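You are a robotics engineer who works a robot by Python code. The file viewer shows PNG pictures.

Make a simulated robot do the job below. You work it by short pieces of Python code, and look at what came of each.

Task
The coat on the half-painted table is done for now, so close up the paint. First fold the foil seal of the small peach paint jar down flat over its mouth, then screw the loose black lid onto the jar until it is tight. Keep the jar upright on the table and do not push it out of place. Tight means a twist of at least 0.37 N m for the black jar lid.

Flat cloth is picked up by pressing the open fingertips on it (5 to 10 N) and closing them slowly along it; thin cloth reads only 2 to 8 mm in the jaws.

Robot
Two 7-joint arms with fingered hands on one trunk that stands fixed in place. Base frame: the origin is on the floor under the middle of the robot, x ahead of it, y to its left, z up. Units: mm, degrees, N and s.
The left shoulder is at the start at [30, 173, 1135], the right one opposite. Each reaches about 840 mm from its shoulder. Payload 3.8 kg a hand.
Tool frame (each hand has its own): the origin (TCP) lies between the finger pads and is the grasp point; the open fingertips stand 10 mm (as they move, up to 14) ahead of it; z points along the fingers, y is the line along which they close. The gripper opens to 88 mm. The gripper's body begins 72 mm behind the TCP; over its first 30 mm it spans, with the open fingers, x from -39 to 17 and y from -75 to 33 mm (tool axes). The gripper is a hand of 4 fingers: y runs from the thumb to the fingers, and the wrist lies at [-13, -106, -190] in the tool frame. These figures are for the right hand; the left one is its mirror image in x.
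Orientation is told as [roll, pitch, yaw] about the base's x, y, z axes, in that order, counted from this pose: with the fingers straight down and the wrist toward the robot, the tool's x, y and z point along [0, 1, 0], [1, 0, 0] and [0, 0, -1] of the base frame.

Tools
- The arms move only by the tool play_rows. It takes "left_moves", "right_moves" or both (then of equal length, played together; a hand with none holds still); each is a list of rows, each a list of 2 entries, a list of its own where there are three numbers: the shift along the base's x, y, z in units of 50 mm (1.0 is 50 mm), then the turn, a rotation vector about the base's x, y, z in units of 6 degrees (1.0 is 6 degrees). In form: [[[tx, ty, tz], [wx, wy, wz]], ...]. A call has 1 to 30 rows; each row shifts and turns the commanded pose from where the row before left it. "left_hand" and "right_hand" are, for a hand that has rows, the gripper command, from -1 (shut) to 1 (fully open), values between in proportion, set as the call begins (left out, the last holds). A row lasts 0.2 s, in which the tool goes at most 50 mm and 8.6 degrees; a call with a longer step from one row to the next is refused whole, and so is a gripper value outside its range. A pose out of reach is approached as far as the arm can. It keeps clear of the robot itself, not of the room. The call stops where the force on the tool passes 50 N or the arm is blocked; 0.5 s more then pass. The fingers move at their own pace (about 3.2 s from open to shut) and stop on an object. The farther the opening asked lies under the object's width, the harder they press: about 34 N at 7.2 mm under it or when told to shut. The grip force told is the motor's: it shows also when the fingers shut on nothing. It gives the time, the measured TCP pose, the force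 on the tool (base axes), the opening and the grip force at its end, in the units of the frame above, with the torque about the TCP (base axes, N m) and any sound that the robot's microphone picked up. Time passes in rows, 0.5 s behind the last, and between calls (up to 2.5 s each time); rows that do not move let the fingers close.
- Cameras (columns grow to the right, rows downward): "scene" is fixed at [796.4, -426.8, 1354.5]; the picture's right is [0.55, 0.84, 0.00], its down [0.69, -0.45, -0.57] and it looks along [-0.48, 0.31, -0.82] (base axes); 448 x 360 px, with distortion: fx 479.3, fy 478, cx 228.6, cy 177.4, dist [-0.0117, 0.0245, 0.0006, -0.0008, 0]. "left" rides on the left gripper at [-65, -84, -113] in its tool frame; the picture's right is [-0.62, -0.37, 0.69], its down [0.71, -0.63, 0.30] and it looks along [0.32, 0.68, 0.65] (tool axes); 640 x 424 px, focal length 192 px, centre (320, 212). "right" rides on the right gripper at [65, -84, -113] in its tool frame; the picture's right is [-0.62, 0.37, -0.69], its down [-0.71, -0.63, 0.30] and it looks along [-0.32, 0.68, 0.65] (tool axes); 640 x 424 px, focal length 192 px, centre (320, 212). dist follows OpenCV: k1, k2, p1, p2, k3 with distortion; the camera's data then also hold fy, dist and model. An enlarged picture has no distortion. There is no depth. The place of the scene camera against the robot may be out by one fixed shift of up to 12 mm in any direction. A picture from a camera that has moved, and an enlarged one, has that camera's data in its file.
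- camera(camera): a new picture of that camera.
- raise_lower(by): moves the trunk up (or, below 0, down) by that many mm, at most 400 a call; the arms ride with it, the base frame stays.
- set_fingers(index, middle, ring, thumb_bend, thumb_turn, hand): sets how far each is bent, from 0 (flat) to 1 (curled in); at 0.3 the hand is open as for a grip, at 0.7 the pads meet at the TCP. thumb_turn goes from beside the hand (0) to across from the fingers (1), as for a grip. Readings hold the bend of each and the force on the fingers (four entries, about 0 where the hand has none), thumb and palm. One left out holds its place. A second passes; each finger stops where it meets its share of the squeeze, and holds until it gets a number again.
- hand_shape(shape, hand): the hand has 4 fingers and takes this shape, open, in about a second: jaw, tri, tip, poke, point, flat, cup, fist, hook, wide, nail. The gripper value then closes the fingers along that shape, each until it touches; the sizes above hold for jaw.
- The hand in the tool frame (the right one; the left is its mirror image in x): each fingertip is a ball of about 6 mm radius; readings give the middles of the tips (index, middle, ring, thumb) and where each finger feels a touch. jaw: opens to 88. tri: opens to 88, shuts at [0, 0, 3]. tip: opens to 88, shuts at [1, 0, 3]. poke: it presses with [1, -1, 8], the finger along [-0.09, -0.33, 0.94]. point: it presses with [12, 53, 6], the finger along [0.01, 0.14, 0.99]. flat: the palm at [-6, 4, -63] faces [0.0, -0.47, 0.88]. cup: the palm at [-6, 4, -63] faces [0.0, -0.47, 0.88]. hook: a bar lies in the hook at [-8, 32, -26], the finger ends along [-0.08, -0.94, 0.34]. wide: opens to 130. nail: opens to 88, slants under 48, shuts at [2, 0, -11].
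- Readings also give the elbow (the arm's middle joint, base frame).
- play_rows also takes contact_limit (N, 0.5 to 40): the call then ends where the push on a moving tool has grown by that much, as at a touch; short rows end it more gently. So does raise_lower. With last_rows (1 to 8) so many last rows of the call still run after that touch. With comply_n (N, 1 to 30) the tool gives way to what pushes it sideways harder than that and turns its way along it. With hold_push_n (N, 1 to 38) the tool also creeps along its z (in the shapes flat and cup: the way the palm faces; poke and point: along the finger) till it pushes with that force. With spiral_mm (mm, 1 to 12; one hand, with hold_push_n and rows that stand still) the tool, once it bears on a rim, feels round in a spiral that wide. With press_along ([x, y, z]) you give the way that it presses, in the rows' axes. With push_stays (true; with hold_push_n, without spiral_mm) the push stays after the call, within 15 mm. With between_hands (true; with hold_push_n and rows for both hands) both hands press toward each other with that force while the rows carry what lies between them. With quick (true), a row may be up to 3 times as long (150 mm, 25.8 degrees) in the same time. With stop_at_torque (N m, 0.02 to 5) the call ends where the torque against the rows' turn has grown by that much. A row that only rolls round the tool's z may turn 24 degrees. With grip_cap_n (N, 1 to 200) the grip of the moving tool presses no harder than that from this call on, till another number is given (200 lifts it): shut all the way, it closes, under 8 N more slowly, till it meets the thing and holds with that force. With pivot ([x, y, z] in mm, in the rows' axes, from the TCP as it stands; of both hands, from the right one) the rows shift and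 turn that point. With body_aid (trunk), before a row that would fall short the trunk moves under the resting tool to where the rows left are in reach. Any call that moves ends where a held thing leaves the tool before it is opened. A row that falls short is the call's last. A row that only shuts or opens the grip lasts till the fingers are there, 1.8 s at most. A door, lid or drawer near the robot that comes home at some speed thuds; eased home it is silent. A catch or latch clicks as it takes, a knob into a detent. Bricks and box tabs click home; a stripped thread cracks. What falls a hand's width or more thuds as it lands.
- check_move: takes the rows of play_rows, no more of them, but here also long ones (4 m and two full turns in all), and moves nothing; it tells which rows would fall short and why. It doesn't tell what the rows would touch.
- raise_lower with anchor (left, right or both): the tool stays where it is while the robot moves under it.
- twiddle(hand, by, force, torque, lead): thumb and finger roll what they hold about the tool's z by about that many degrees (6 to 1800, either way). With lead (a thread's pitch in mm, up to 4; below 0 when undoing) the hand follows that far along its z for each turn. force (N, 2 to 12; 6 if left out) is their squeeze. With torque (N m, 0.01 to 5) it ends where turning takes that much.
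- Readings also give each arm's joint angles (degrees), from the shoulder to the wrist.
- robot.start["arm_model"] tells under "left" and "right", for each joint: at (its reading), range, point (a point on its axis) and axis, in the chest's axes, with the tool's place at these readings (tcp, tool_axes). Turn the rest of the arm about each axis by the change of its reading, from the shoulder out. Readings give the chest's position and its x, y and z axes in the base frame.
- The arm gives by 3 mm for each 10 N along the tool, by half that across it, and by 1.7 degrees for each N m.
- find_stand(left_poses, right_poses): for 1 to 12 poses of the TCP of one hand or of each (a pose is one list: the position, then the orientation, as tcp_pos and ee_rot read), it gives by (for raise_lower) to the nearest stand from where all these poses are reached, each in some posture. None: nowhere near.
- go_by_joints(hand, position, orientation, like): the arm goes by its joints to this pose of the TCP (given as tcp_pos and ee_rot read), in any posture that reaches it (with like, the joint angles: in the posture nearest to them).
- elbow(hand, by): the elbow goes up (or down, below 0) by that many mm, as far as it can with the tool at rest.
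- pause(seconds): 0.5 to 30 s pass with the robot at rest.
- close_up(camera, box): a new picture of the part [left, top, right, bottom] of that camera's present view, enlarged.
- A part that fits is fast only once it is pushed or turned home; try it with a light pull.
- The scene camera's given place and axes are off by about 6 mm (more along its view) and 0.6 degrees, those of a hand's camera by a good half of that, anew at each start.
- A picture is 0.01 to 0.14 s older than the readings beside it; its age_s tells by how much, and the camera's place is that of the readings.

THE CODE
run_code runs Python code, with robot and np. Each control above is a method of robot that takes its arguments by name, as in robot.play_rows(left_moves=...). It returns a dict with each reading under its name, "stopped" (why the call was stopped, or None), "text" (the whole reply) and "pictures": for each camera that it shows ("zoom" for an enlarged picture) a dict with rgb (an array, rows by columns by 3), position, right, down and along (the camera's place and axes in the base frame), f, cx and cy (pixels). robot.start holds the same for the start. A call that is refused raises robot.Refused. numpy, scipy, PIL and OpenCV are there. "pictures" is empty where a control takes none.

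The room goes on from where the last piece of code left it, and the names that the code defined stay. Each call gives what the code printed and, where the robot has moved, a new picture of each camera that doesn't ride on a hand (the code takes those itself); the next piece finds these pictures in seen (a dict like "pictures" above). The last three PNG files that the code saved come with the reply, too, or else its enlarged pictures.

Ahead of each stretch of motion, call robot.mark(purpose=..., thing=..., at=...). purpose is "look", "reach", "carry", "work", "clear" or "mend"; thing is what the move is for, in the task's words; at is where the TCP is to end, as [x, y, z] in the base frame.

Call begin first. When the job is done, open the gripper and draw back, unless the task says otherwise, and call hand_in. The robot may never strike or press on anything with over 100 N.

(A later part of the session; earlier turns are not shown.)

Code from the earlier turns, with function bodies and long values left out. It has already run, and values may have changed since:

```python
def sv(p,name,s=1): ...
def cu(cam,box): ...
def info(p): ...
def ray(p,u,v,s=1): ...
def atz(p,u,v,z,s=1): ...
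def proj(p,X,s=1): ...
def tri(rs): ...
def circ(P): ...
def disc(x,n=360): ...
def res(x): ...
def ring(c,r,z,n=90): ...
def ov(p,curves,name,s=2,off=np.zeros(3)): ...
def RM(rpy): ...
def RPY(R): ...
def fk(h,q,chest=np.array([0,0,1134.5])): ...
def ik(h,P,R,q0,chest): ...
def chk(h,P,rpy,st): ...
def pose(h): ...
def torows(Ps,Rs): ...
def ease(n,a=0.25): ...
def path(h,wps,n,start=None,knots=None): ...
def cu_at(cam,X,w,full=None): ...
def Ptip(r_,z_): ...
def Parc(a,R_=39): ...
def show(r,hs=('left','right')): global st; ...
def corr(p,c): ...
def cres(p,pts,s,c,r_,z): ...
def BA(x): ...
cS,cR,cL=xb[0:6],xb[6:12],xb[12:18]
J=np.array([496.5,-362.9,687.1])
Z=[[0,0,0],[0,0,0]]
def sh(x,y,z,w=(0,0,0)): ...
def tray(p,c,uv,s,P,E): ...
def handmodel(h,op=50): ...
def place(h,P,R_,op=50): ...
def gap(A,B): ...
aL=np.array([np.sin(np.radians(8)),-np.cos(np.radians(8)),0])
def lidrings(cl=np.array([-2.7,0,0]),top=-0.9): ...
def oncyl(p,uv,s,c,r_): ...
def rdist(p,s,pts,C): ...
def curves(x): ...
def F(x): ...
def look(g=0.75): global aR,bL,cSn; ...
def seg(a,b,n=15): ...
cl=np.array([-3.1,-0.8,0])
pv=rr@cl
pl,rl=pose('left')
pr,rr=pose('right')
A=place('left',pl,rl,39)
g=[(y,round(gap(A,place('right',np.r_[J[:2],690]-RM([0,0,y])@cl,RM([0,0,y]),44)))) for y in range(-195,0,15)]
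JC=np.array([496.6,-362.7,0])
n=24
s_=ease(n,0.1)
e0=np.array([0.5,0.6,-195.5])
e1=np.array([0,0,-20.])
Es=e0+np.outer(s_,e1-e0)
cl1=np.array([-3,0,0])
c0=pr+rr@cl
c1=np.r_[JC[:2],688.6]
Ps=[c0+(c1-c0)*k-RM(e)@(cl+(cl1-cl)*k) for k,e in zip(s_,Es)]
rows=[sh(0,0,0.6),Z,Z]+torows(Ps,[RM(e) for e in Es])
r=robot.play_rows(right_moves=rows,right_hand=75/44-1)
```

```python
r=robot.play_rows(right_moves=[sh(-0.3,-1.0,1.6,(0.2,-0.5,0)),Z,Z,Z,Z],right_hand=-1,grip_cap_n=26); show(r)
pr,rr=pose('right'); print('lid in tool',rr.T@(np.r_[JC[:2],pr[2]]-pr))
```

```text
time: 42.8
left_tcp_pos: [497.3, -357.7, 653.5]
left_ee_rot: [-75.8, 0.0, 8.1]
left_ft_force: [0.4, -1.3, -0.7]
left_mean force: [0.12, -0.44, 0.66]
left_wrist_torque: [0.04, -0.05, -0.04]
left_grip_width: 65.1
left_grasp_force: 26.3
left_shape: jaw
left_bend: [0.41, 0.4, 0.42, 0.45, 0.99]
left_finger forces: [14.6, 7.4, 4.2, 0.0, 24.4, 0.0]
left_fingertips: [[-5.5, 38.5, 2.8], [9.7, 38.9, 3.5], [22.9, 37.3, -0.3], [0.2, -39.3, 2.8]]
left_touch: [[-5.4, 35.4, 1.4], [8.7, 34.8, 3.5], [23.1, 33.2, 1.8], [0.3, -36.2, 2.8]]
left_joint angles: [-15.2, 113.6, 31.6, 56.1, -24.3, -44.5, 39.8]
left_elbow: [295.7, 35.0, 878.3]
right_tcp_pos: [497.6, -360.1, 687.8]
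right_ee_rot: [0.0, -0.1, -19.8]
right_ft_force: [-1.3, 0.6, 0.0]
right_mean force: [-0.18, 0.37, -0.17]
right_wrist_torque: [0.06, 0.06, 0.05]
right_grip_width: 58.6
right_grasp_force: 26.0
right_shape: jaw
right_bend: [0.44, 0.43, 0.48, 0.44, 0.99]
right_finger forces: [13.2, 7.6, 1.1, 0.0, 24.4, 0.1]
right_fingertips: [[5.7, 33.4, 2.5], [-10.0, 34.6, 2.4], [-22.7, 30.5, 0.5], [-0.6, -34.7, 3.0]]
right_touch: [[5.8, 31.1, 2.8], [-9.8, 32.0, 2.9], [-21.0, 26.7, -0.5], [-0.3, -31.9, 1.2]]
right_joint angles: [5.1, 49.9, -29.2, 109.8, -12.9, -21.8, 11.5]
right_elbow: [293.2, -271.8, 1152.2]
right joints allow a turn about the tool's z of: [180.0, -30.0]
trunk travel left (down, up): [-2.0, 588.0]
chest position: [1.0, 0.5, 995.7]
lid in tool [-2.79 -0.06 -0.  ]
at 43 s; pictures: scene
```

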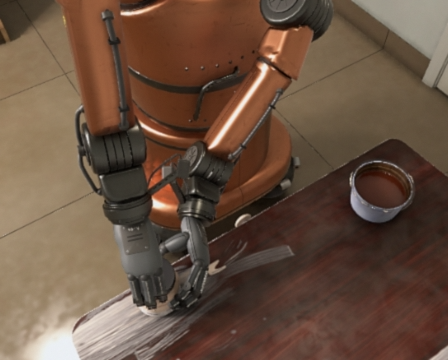

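```python
cl=np.array([-2.8,-0.1,0]); pr,rr=pose('right'); pv=rr@cl; pv[2]=0
robot.mark(purpose='work',thing='black jar lid',at=[499,-363,687])
r=robot.play_rows(right_moves=[sh(0,0,-0.05,(0,0,-4))]*30,pivot=pv.tolist(),stop_at_torque=0.25); show(r)
look()
```

```text
time: 47.2
left_tcp_pos: [497.3, -357.2, 653.4]
left_ee_rot: [-75.7, 0.0, 7.2]
left_ft_force: [1.8, -0.1, 0.7]
left_wrist_torque: [0.04, 0.01, -0.23]
left_grip_width: 64.3
left_grasp_force: 26.0
left_shape: jaw
left_bend: [0.41, 0.4, 0.42, 0.45, 0.99]
left_finger forces: [14.8, 7.2, 3.8, 0.1, 24.2, 0.0]
left_fingertips: [[-5.5, 38.5, 2.8], [9.7, 38.9, 3.5], [24.5, 37.6, -0.4], [0.2, -39.3, 2.8]]
left_touch: [[-5.2, 34.5, 0.4], [8.8, 34.7, 3.0], [24.5, 34.8, 1.9], [0.2, -36.3, 3.1]]
left_joint angles: [-14.9, 113.4, 31.3, 56.1, -25.6, -43.7, 40.6]
left_elbow: [299.4, 37.4, 880.9]
right_tcp_pos: [500.5, -363.4, 687.4]
right_ee_rot: [0.2, -0.3, -89.1]
right_ft_force: [-1.0, 1.3, 0.3]
right_wrist_torque: [-0.01, -0.01, 0.26]
right_grip_width: 55.0
right_grasp_force: 26.2
right_shape: jaw
right_bend: [0.45, 0.44, 0.49, 0.47, 1.0]
right_finger forces: [14.9, 7.7, 3.4, 0.1, 25.7, 0.0]
right_fingertips: [[3.8, 34.4, 2.3], [-9.3, 35.0, 3.1], [-23.3, 30.2, 0.5], [-0.9, -35.7, 4.1]]
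right_touch: [[3.5, 30.5, 3.0], [-9.0, 31.0, 2.6], [-20.8, 26.3, -0.2], [-1.3, -32.4, 1.4]]
right_joint angles: [-29.1, 90.5, -76.1, 93.2, 45.3, 29.4, 56.0]
right_elbow: [330.4, -52.5, 1027.0]
right joints allow a turn about the tool's z of: [110.0, -100.0]
trunk travel left (down, up): [-2.0, 588.0]
chest position: [1.0, 0.5, 995.5]
stopped in row 18 (right hand): the torque grew by the amount asked; the commanded pose is now the measured one
at 47 s; pictures: scene, a.png, b.png, c.png
```

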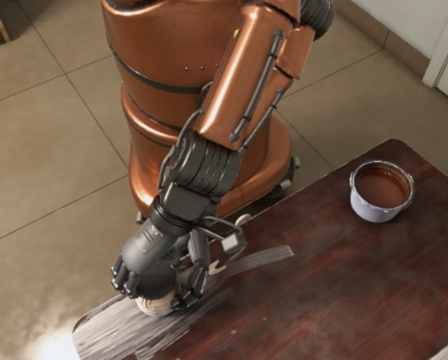

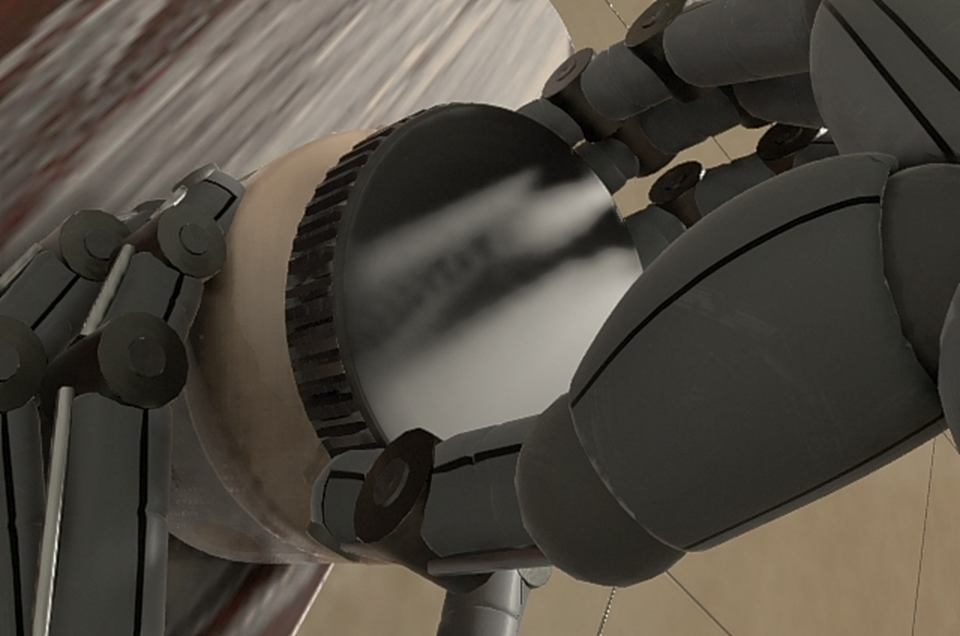

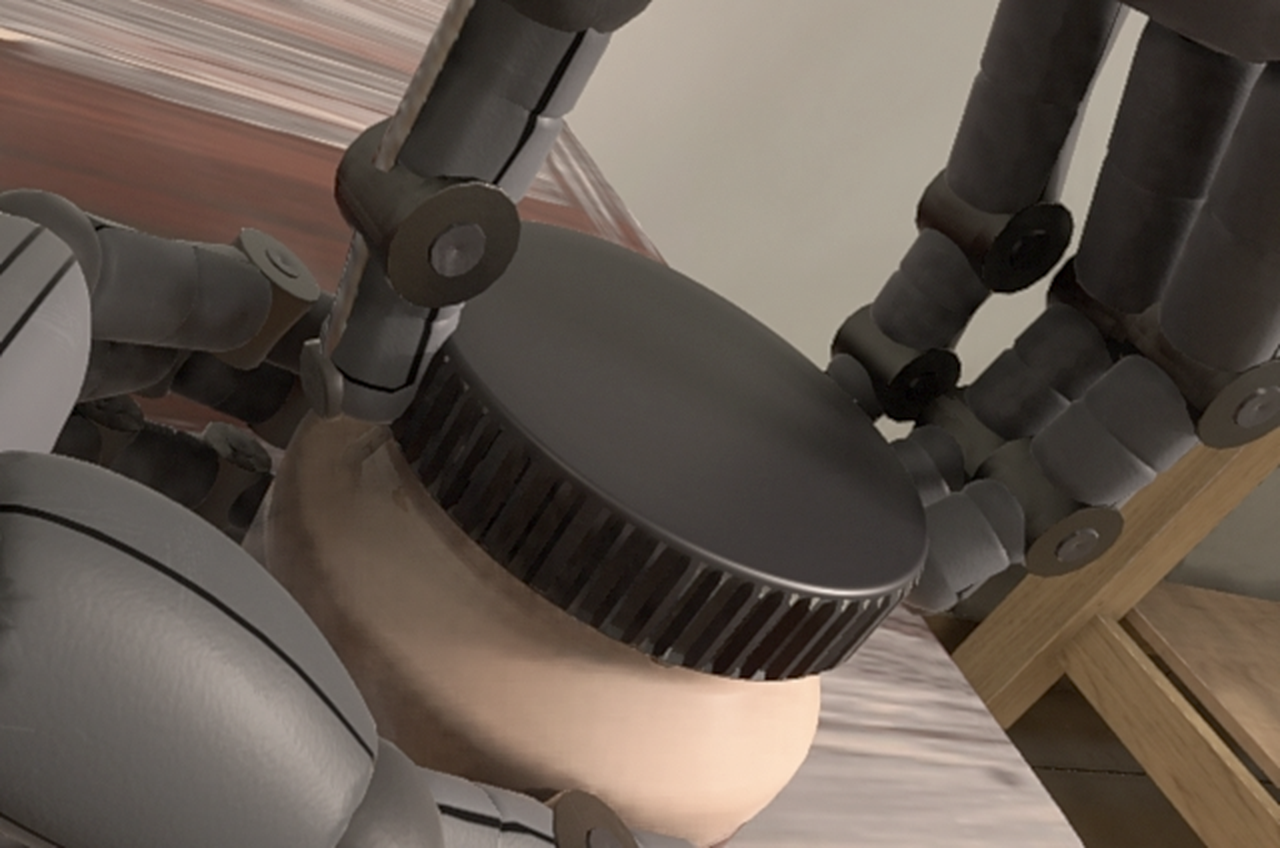

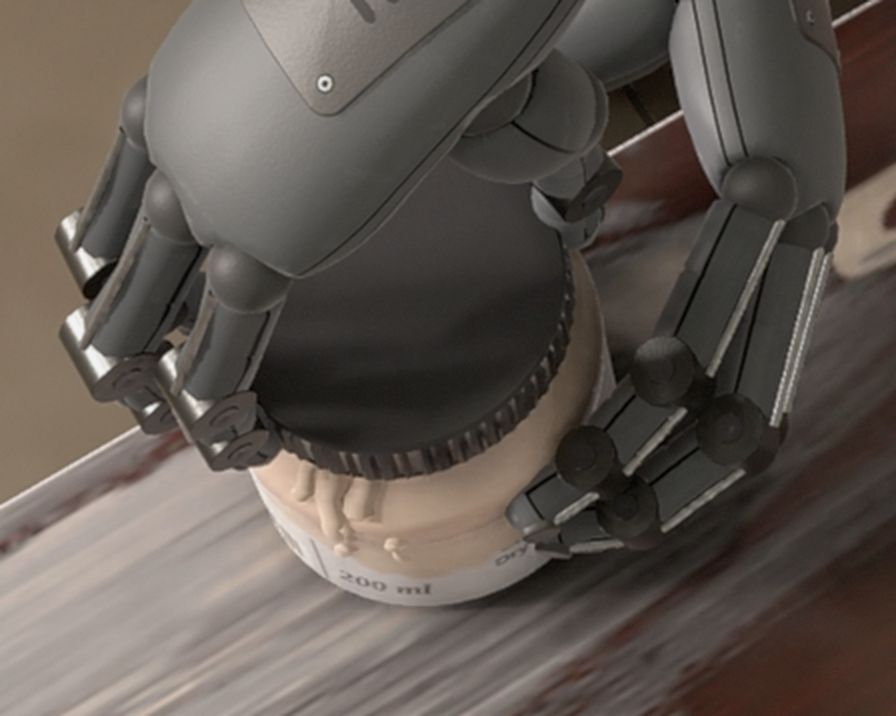

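```python
b_prev=bL; c_prev=cSn; a_prev=aR
pr,rr=pose('right'); pv=rr@cl; pv[2]=0
r=robot.play_rows(right_moves=[sh(0,0,-0.01,(0,0,-1))]*14,pivot=pv.tolist(),stop_at_torque=0.3); show(r)
look()
```

```text
time: 52.1
left_tcp_pos: [497.3, -357.2, 653.4]
left_ee_rot: [-75.7, -0.2, 5.9]
left_ft_force: [1.6, -0.7, 0.4]
left_wrist_torque: [0.03, -0.02, -0.43]
left_grip_width: 64.4
left_grasp_force: 26.0
left_shape: jaw
left_bend: [0.41, 0.4, 0.42, 0.45, 0.98]
left_finger forces: [16.3, 6.8, 3.3, 0.0, 24.0, 0.0]
left_fingertips: [[-5.5, 38.5, 2.8], [9.5, 39.4, 4.3], [22.9, 36.4, -0.3], [-0.3, -39.5, 2.5]]
left_touch: [[-5.1, 35.9, 1.2], [9.8, 35.1, 3.2], [22.5, 32.4, 1.8], [-1.4, -35.8, 3.2]]
left_joint angles: [-14.6, 113.2, 31.0, 55.8, -27.3, -42.4, 42.0]
left_elbow: [296.2, 32.5, 880.5]
right_tcp_pos: [500.4, -363.0, 686.8]
right_ee_rot: [0.1, -0.3, -97.8]
right_ft_force: [-2.5, 0.4, 1.4]
right_wrist_torque: [-0.01, 0.01, 0.44]
right_grip_width: 54.9
right_grasp_force: 25.5
right_shape: jaw
right_bend: [0.45, 0.44, 0.49, 0.47, 0.99]
right_finger forces: [14.5, 7.5, 2.7, 0.0, 24.2, 0.0]
right_fingertips: [[3.7, 33.5, 3.0], [-9.5, 33.5, 2.8], [-22.7, 28.8, 0.5], [0.5, -36.5, 2.7]]
right_touch: [[4.0, 30.5, 2.8], [-9.2, 29.9, 3.3], [-21.1, 26.4, -0.3], [0.7, -33.1, 0.9]]
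right_joint angles: [-28.2, 94.0, -79.8, 88.6, 44.4, 38.8, 65.9]
right_elbow: [329.8, -47.0, 1010.6]
right joints allow a turn about the tool's z of: [100.0, -110.0]
trunk travel left (down, up): [-2.0, 588.0]
chest position: [0.9, 0.6, 995.5]
stopped in row 11 (right hand): the torque grew by the amount asked; the commanded pose is now the measured one
at 52 s; pictures: scene, a.png, b.png, c.png
```

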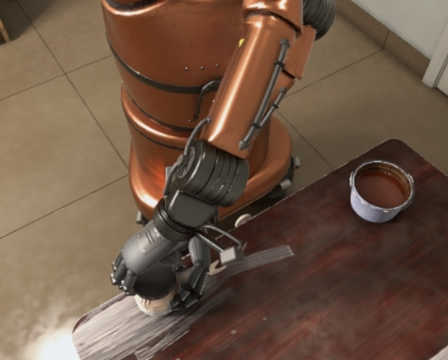

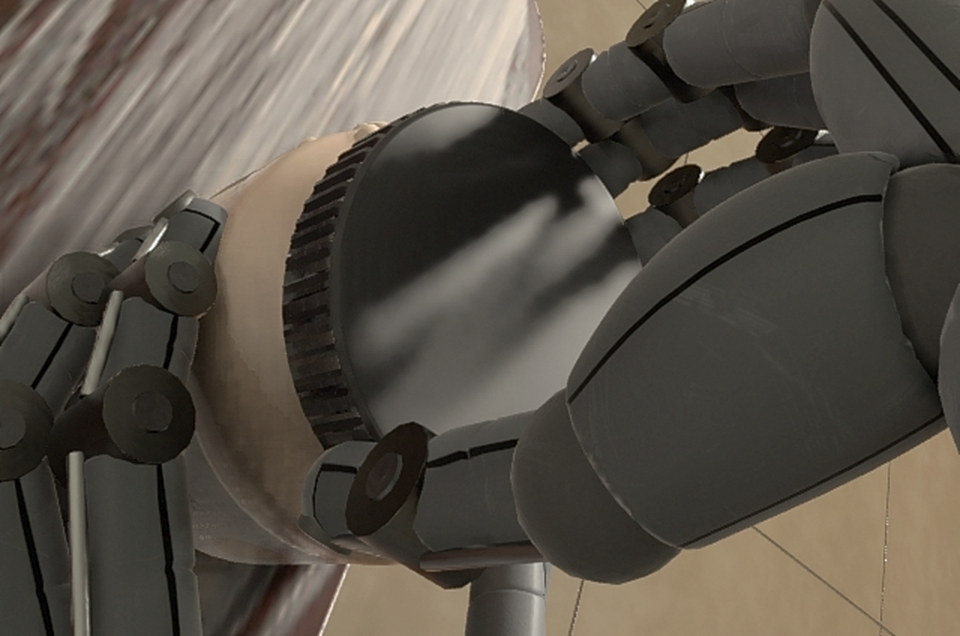

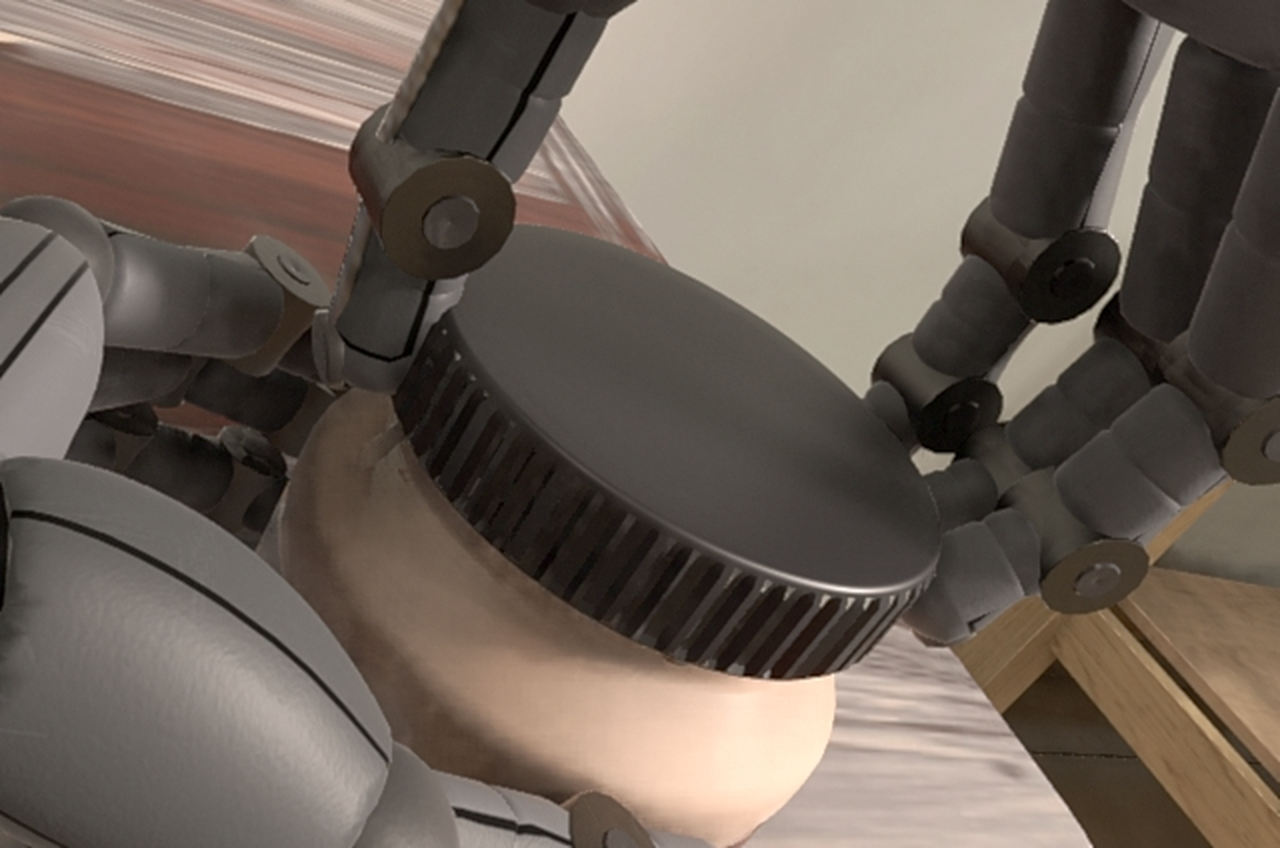

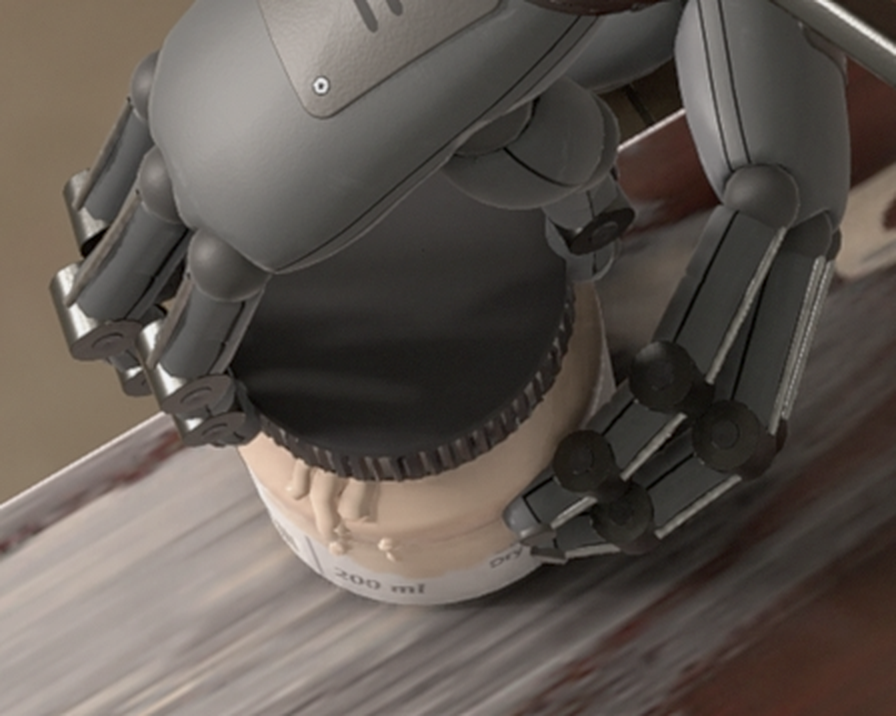

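```python
pr,rr=pose('right'); pv=rr@cl; pv[2]=0
r=robot.play_rows(right_moves=[sh(0,0,0,(0,0,-1))]*3,pivot=pv.tolist(),stop_at_torque=0.25); show(r)
```

```text
time: 52.9
left_tcp_pos: [497.1, -357.3, 653.4]
left_ee_rot: [-75.7, 0.0, 5.6]
left_ft_force: [2.0, 0.0, 1.8]
left_wrist_torque: [0.0, -0.06, -0.61]
left_grip_width: 64.4
left_grasp_force: 25.6
left_shape: jaw
left_bend: [0.41, 0.4, 0.42, 0.45, 0.98]
left_finger forces: [16.5, 7.1, 3.1, 0.1, 24.4, 0.0]
left_fingertips: [[-5.5, 38.5, 2.8], [9.5, 39.4, 4.3], [22.9, 36.4, -0.3], [-0.3, -39.5, 2.5]]
left_touch: [[-5.0, 36.2, 1.5], [9.4, 35.7, 3.3], [22.9, 32.3, 1.9], [-1.1, -36.5, 2.4]]
left_joint angles: [-14.6, 113.2, 31.0, 55.8, -27.5, -42.3, 42.1]
left_elbow: [300.6, 39.3, 879.6]
right_tcp_pos: [500.5, -363.2, 687.1]
right_ee_rot: [-0.1, -0.3, -100.7]
right_ft_force: [-2.4, 0.4, -0.4]
right_wrist_torque: [-0.01, 0.0, 0.57]
right_grip_width: 54.9
right_grasp_force: 26.1
right_shape: jaw
right_bend: [0.45, 0.44, 0.49, 0.47, 0.99]
right_finger forces: [13.8, 8.6, 3.3, 0.0, 25.1, 0.0]
right_fingertips: [[3.7, 33.5, 3.0], [-9.5, 33.5, 2.8], [-22.7, 28.8, 0.5], [-0.3, -35.9, 2.1]]
right_touch: [[3.5, 31.4, 2.9], [-10.0, 31.4, 2.2], [-21.3, 26.6, 0.2], [0.6, -33.0, 2.5]]
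right_joint angles: [-27.7, 94.7, -80.8, 87.0, 43.9, 41.8, 68.8]
right_elbow: [328.3, -52.8, 1003.5]
right joints allow a turn about the tool's z of: [100.0, -110.0]
trunk travel left (down, up): [-2.0, 588.0]
chest position: [1.1, 0.5, 995.5]
at 53 s; pictures: scene
```

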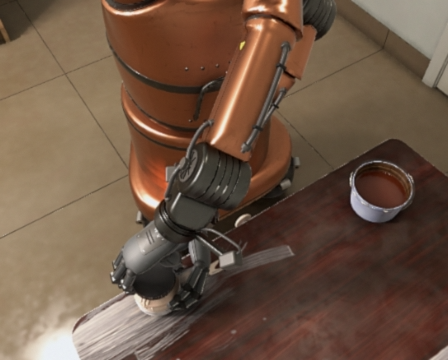

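```python
pr,rr=pose('right'); PE=pr+[-10,-40,105]
rows=[Z,Z,Z,Z]+path('right',[(pr+[0,0,30],[0,0,-100]),(PE,[0,0,-80])],8,knots=[0,0.3,1])
print(robot.check_move(right_moves=rows)['text'])
robot.mark(purpose='clear',thing='black jar lid',at=PE.tolist())
r=robot.play_rows(right_moves=rows,right_hand=77/44-1); show(r)
look()
```

```text
max step 20.502609948860577 5.597801596326059
every row is in reach
right fingertips at the last pose, as now bent (base frame): [[499.0, -436.0, 789.0], [487.0, -439.0, 789.0], [472.0, -436.0, 792.0], [484.0, -368.0, 789.0]]
time: 56.5
left_tcp_pos: [497.0, -357.6, 653.4]
left_ee_rot: [-75.5, -0.1, 6.6]
left_ft_force: [-1.0, 0.4, 1.2]
left_wrist_torque: [0.04, 0.01, 0.02]
left_grip_width: 64.3
left_grasp_force: 25.8
left_shape: jaw
left_bend: [0.41, 0.4, 0.42, 0.45, 0.99]
left_finger forces: [14.2, 7.3, 3.8, 0.0, 24.9, 0.0]
left_fingertips: [[-5.5, 38.5, 2.8], [9.0, 38.6, 2.5], [22.3, 37.3, 0.7], [0.2, -38.8, 3.3]]
left_touch: [[-3.8, 34.5, 0.3], [8.8, 35.1, 3.1], [22.7, 33.3, 1.9], [0.0, -36.2, 2.7]]
left_joint angles: [-14.9, 113.3, 31.2, 56.0, -26.0, -43.2, 41.0]
left_elbow: [301.4, 33.1, 880.4]
right_tcp_pos: [492.2, -405.2, 791.1]
right_ee_rot: [0.6, -0.1, -81.1]
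right_ft_force: [-0.4, -0.5, 0.3]
right_wrist_torque: [-0.01, 0.02, -0.02]
right_grip_width: 78.5
right_grasp_force: 0.1
right_shape: jaw
right_bend: [0.35, 0.35, 0.35, 0.33, 0.98]
right_finger forces: [0.0, 0.0, 0.0, 0.1, 0.0, 0.0]
right_fingertips: [[4.6, 45.2, 2.9], [-8.4, 44.7, 2.3], [-22.8, 45.6, 0.6], [0.4, -45.9, 2.6]]
right_joint angles: [-30.8, 72.2, -78.8, 100.8, 38.5, 24.6, 39.4]
right_elbow: [311.9, -81.6, 1125.0]
right joints allow a turn about the tool's z of: [120.0, -240.0]
trunk travel left (down, up): [-2.0, 588.0]
chest position: [1.0, 0.5, 995.5]
at 57 s; pictures: scene, a.png, b.png, c.png
```

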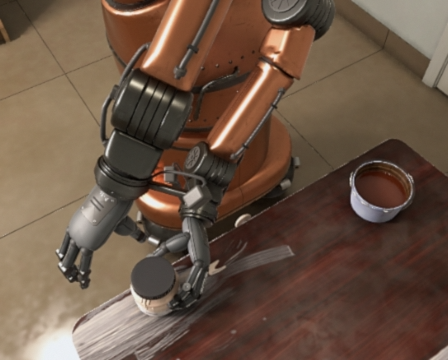

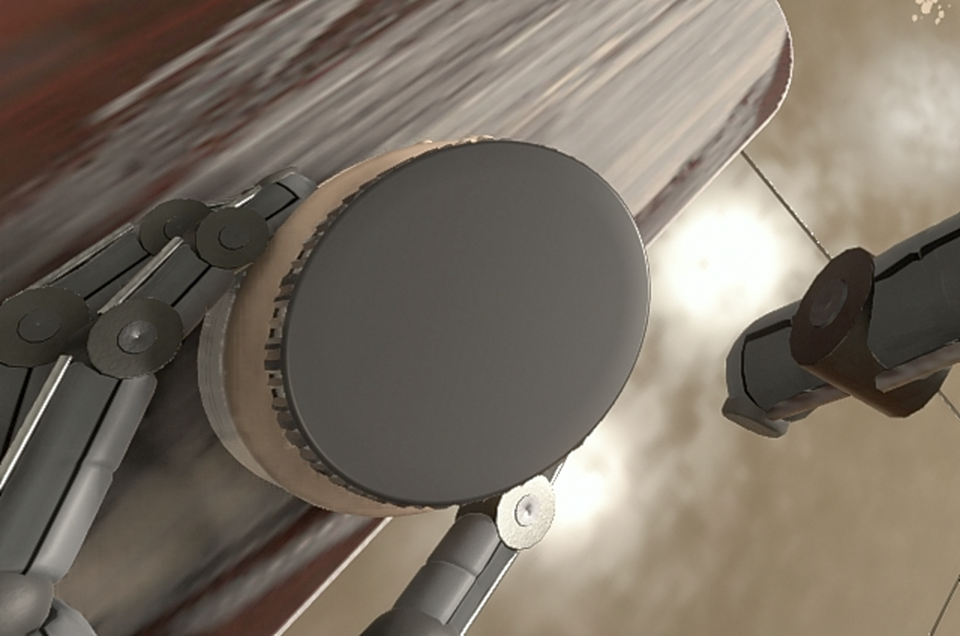

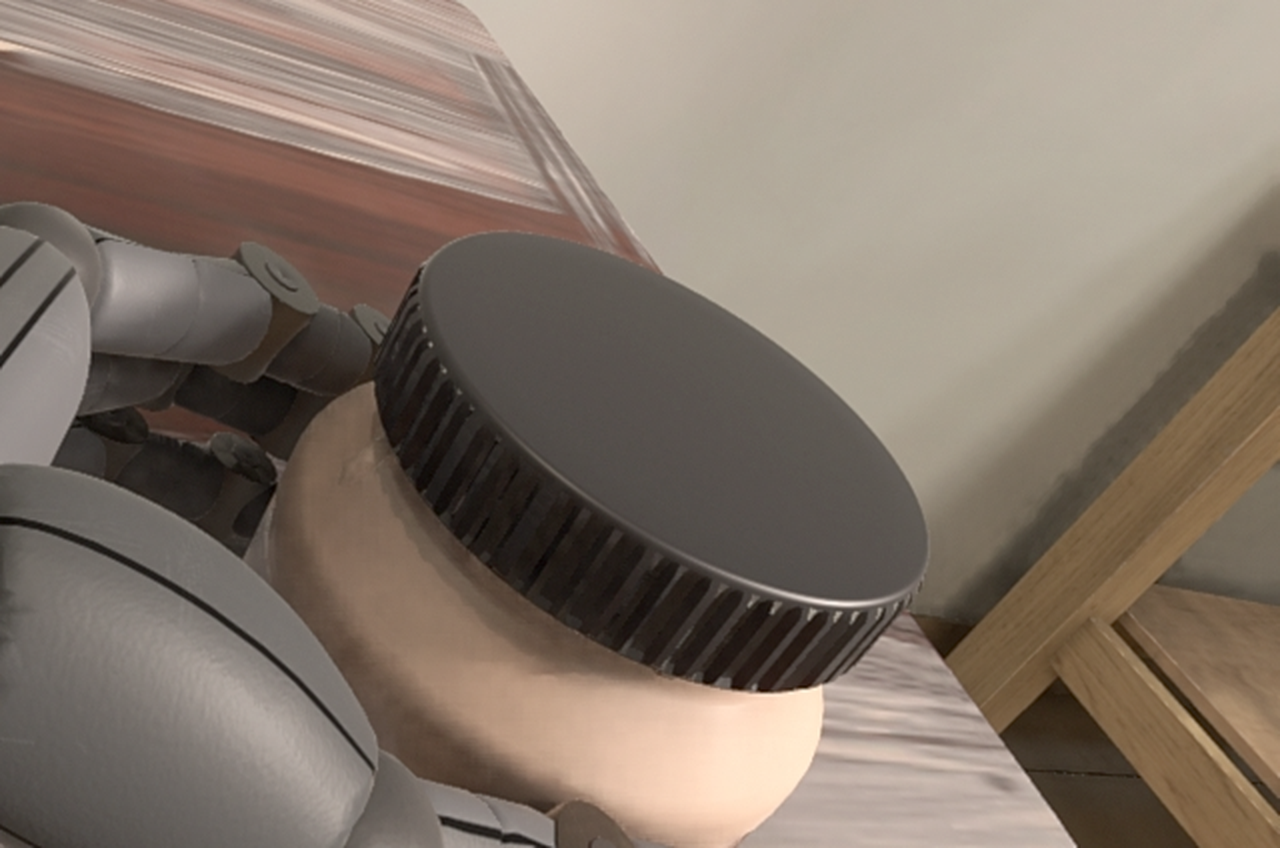

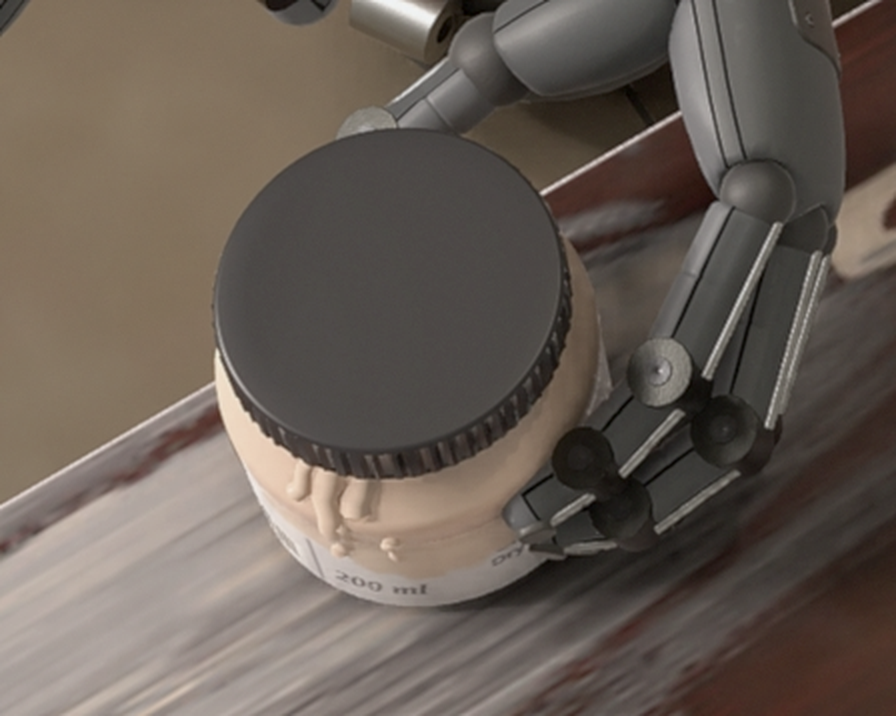

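```python
pl,rl=pose('left'); e=RPY(rl); PE=pl-120*aL+[0,0,30]
rows=[Z]*5+path('left',[(pl-45*aL+[0,0,8],e),(PE,e)],8)
print(robot.check_move(left_moves=rows)['text'])
robot.mark(purpose='clear',thing='small peach paint jar',at=PE.tolist())
r=robot.play_rows(left_moves=rows,left_hand=1); show(r)
look()
cF=cu('scene',[120,255,195,318]); ov(corr(cF,cS),[ring(J,32.3,689.5),ring(J,37.2,624)],'c.png',2.5)
```

```text
max step 19.38411182334795 0.0
every row is in reach
left fingertips at the last pose, as now bent (base frame): [[518.0, -238.0, 687.0], [518.0, -235.0, 674.0], [516.0, -229.0, 661.0], [441.0, -246.0, 682.0]]
time: 60.6
left_tcp_pos: [478.9, -239.0, 680.3]
left_ee_rot: [-75.7, -0.1, 6.8]
left_ft_force: [-0.8, 0.6, 0.3]
left_wrist_torque: [0.0, -0.02, 0.04]
left_grip_width: 81.9
left_grasp_force: 0.1
left_shape: jaw
left_bend: [0.3, 0.3, 0.3, 0.35, 0.97]
left_finger forces: [0.1, 0.1, 0.0, 0.0, 0.0, 0.1]
left_fingertips: [[-4.0, 49.4, 2.4], [8.7, 49.9, 4.1], [22.7, 50.0, 1.4], [-0.3, -50.0, 1.6]]
left_joint angles: [2.1, 97.2, 25.0, 90.2, -30.0, -55.8, 37.7]
left_elbow: [346.0, 145.0, 927.2]
right_tcp_pos: [492.3, -405.3, 791.4]
right_ee_rot: [0.6, -0.1, -81.2]
right_ft_force: [-0.8, 0.5, -0.2]
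right_wrist_torque: [-0.04, -0.04, -0.02]
right_grip_width: 78.5
right_grasp_force: 0.1
right_shape: jaw
right_bend: [0.35, 0.35, 0.35, 0.33, 0.98]
right_finger forces: [0.0, 0.0, 0.0, 0.1, 0.1, 0.1]
right_fingertips: [[4.6, 45.2, 2.9], [-8.4, 44.7, 2.3], [-22.8, 45.6, 0.6], [0.4, -45.9, 2.6]]
right_joint angles: [-30.8, 72.2, -78.9, 100.7, 38.5, 24.6, 39.5]
right_elbow: [311.9, -81.6, 1125.0]
left joints allow a turn about the tool's z of: [100.0, -170.0]
trunk travel left (down, up): [-2.0, 588.0]
chest position: [1.0, 0.5, 995.5]
at 63 s; pictures: scene, a.png, b.png, c.png
```

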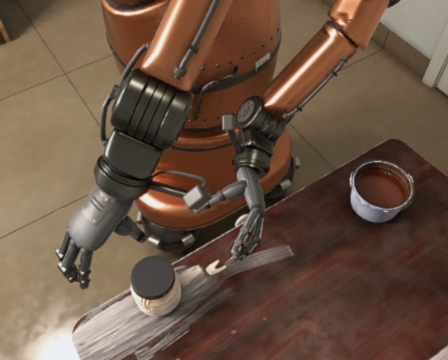

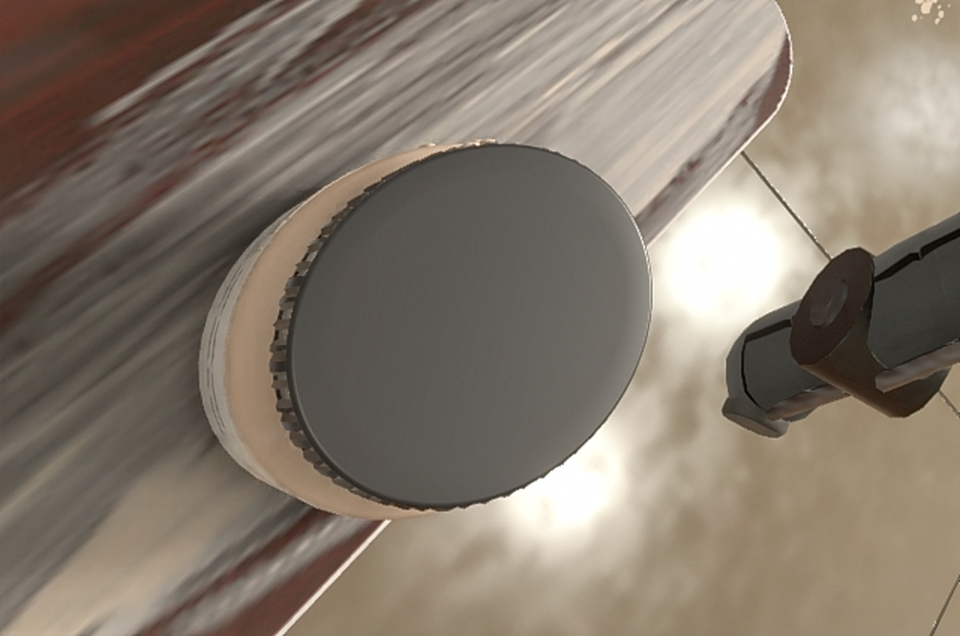

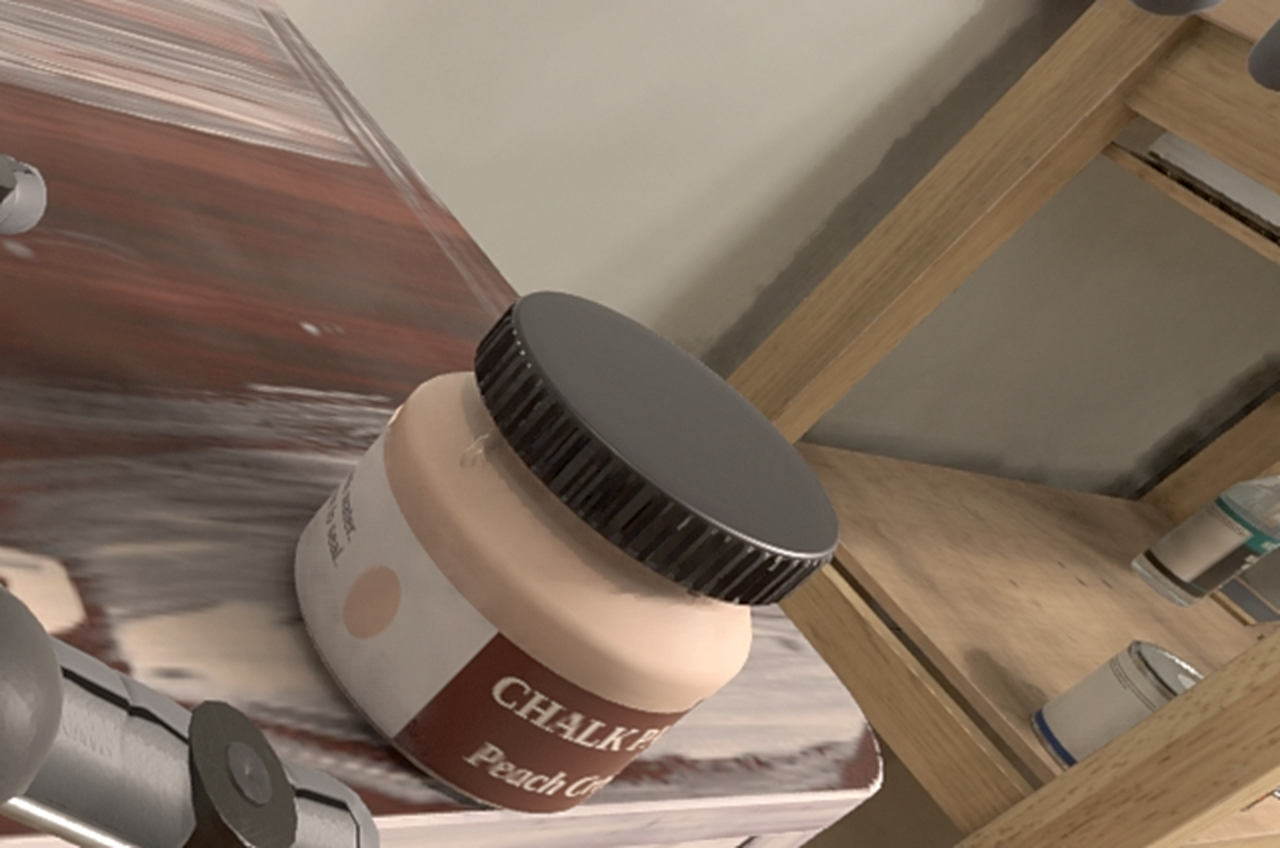

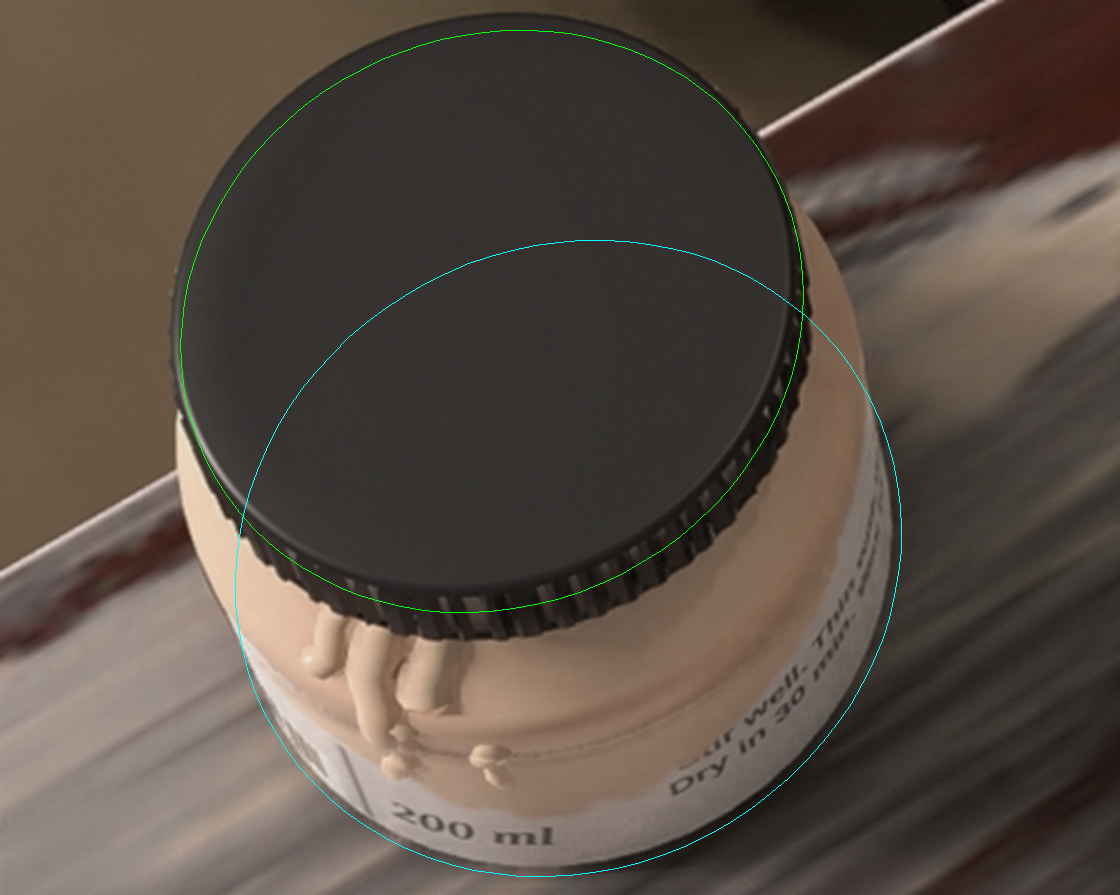

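Request:
hand_in()

```text
Handed in.
```

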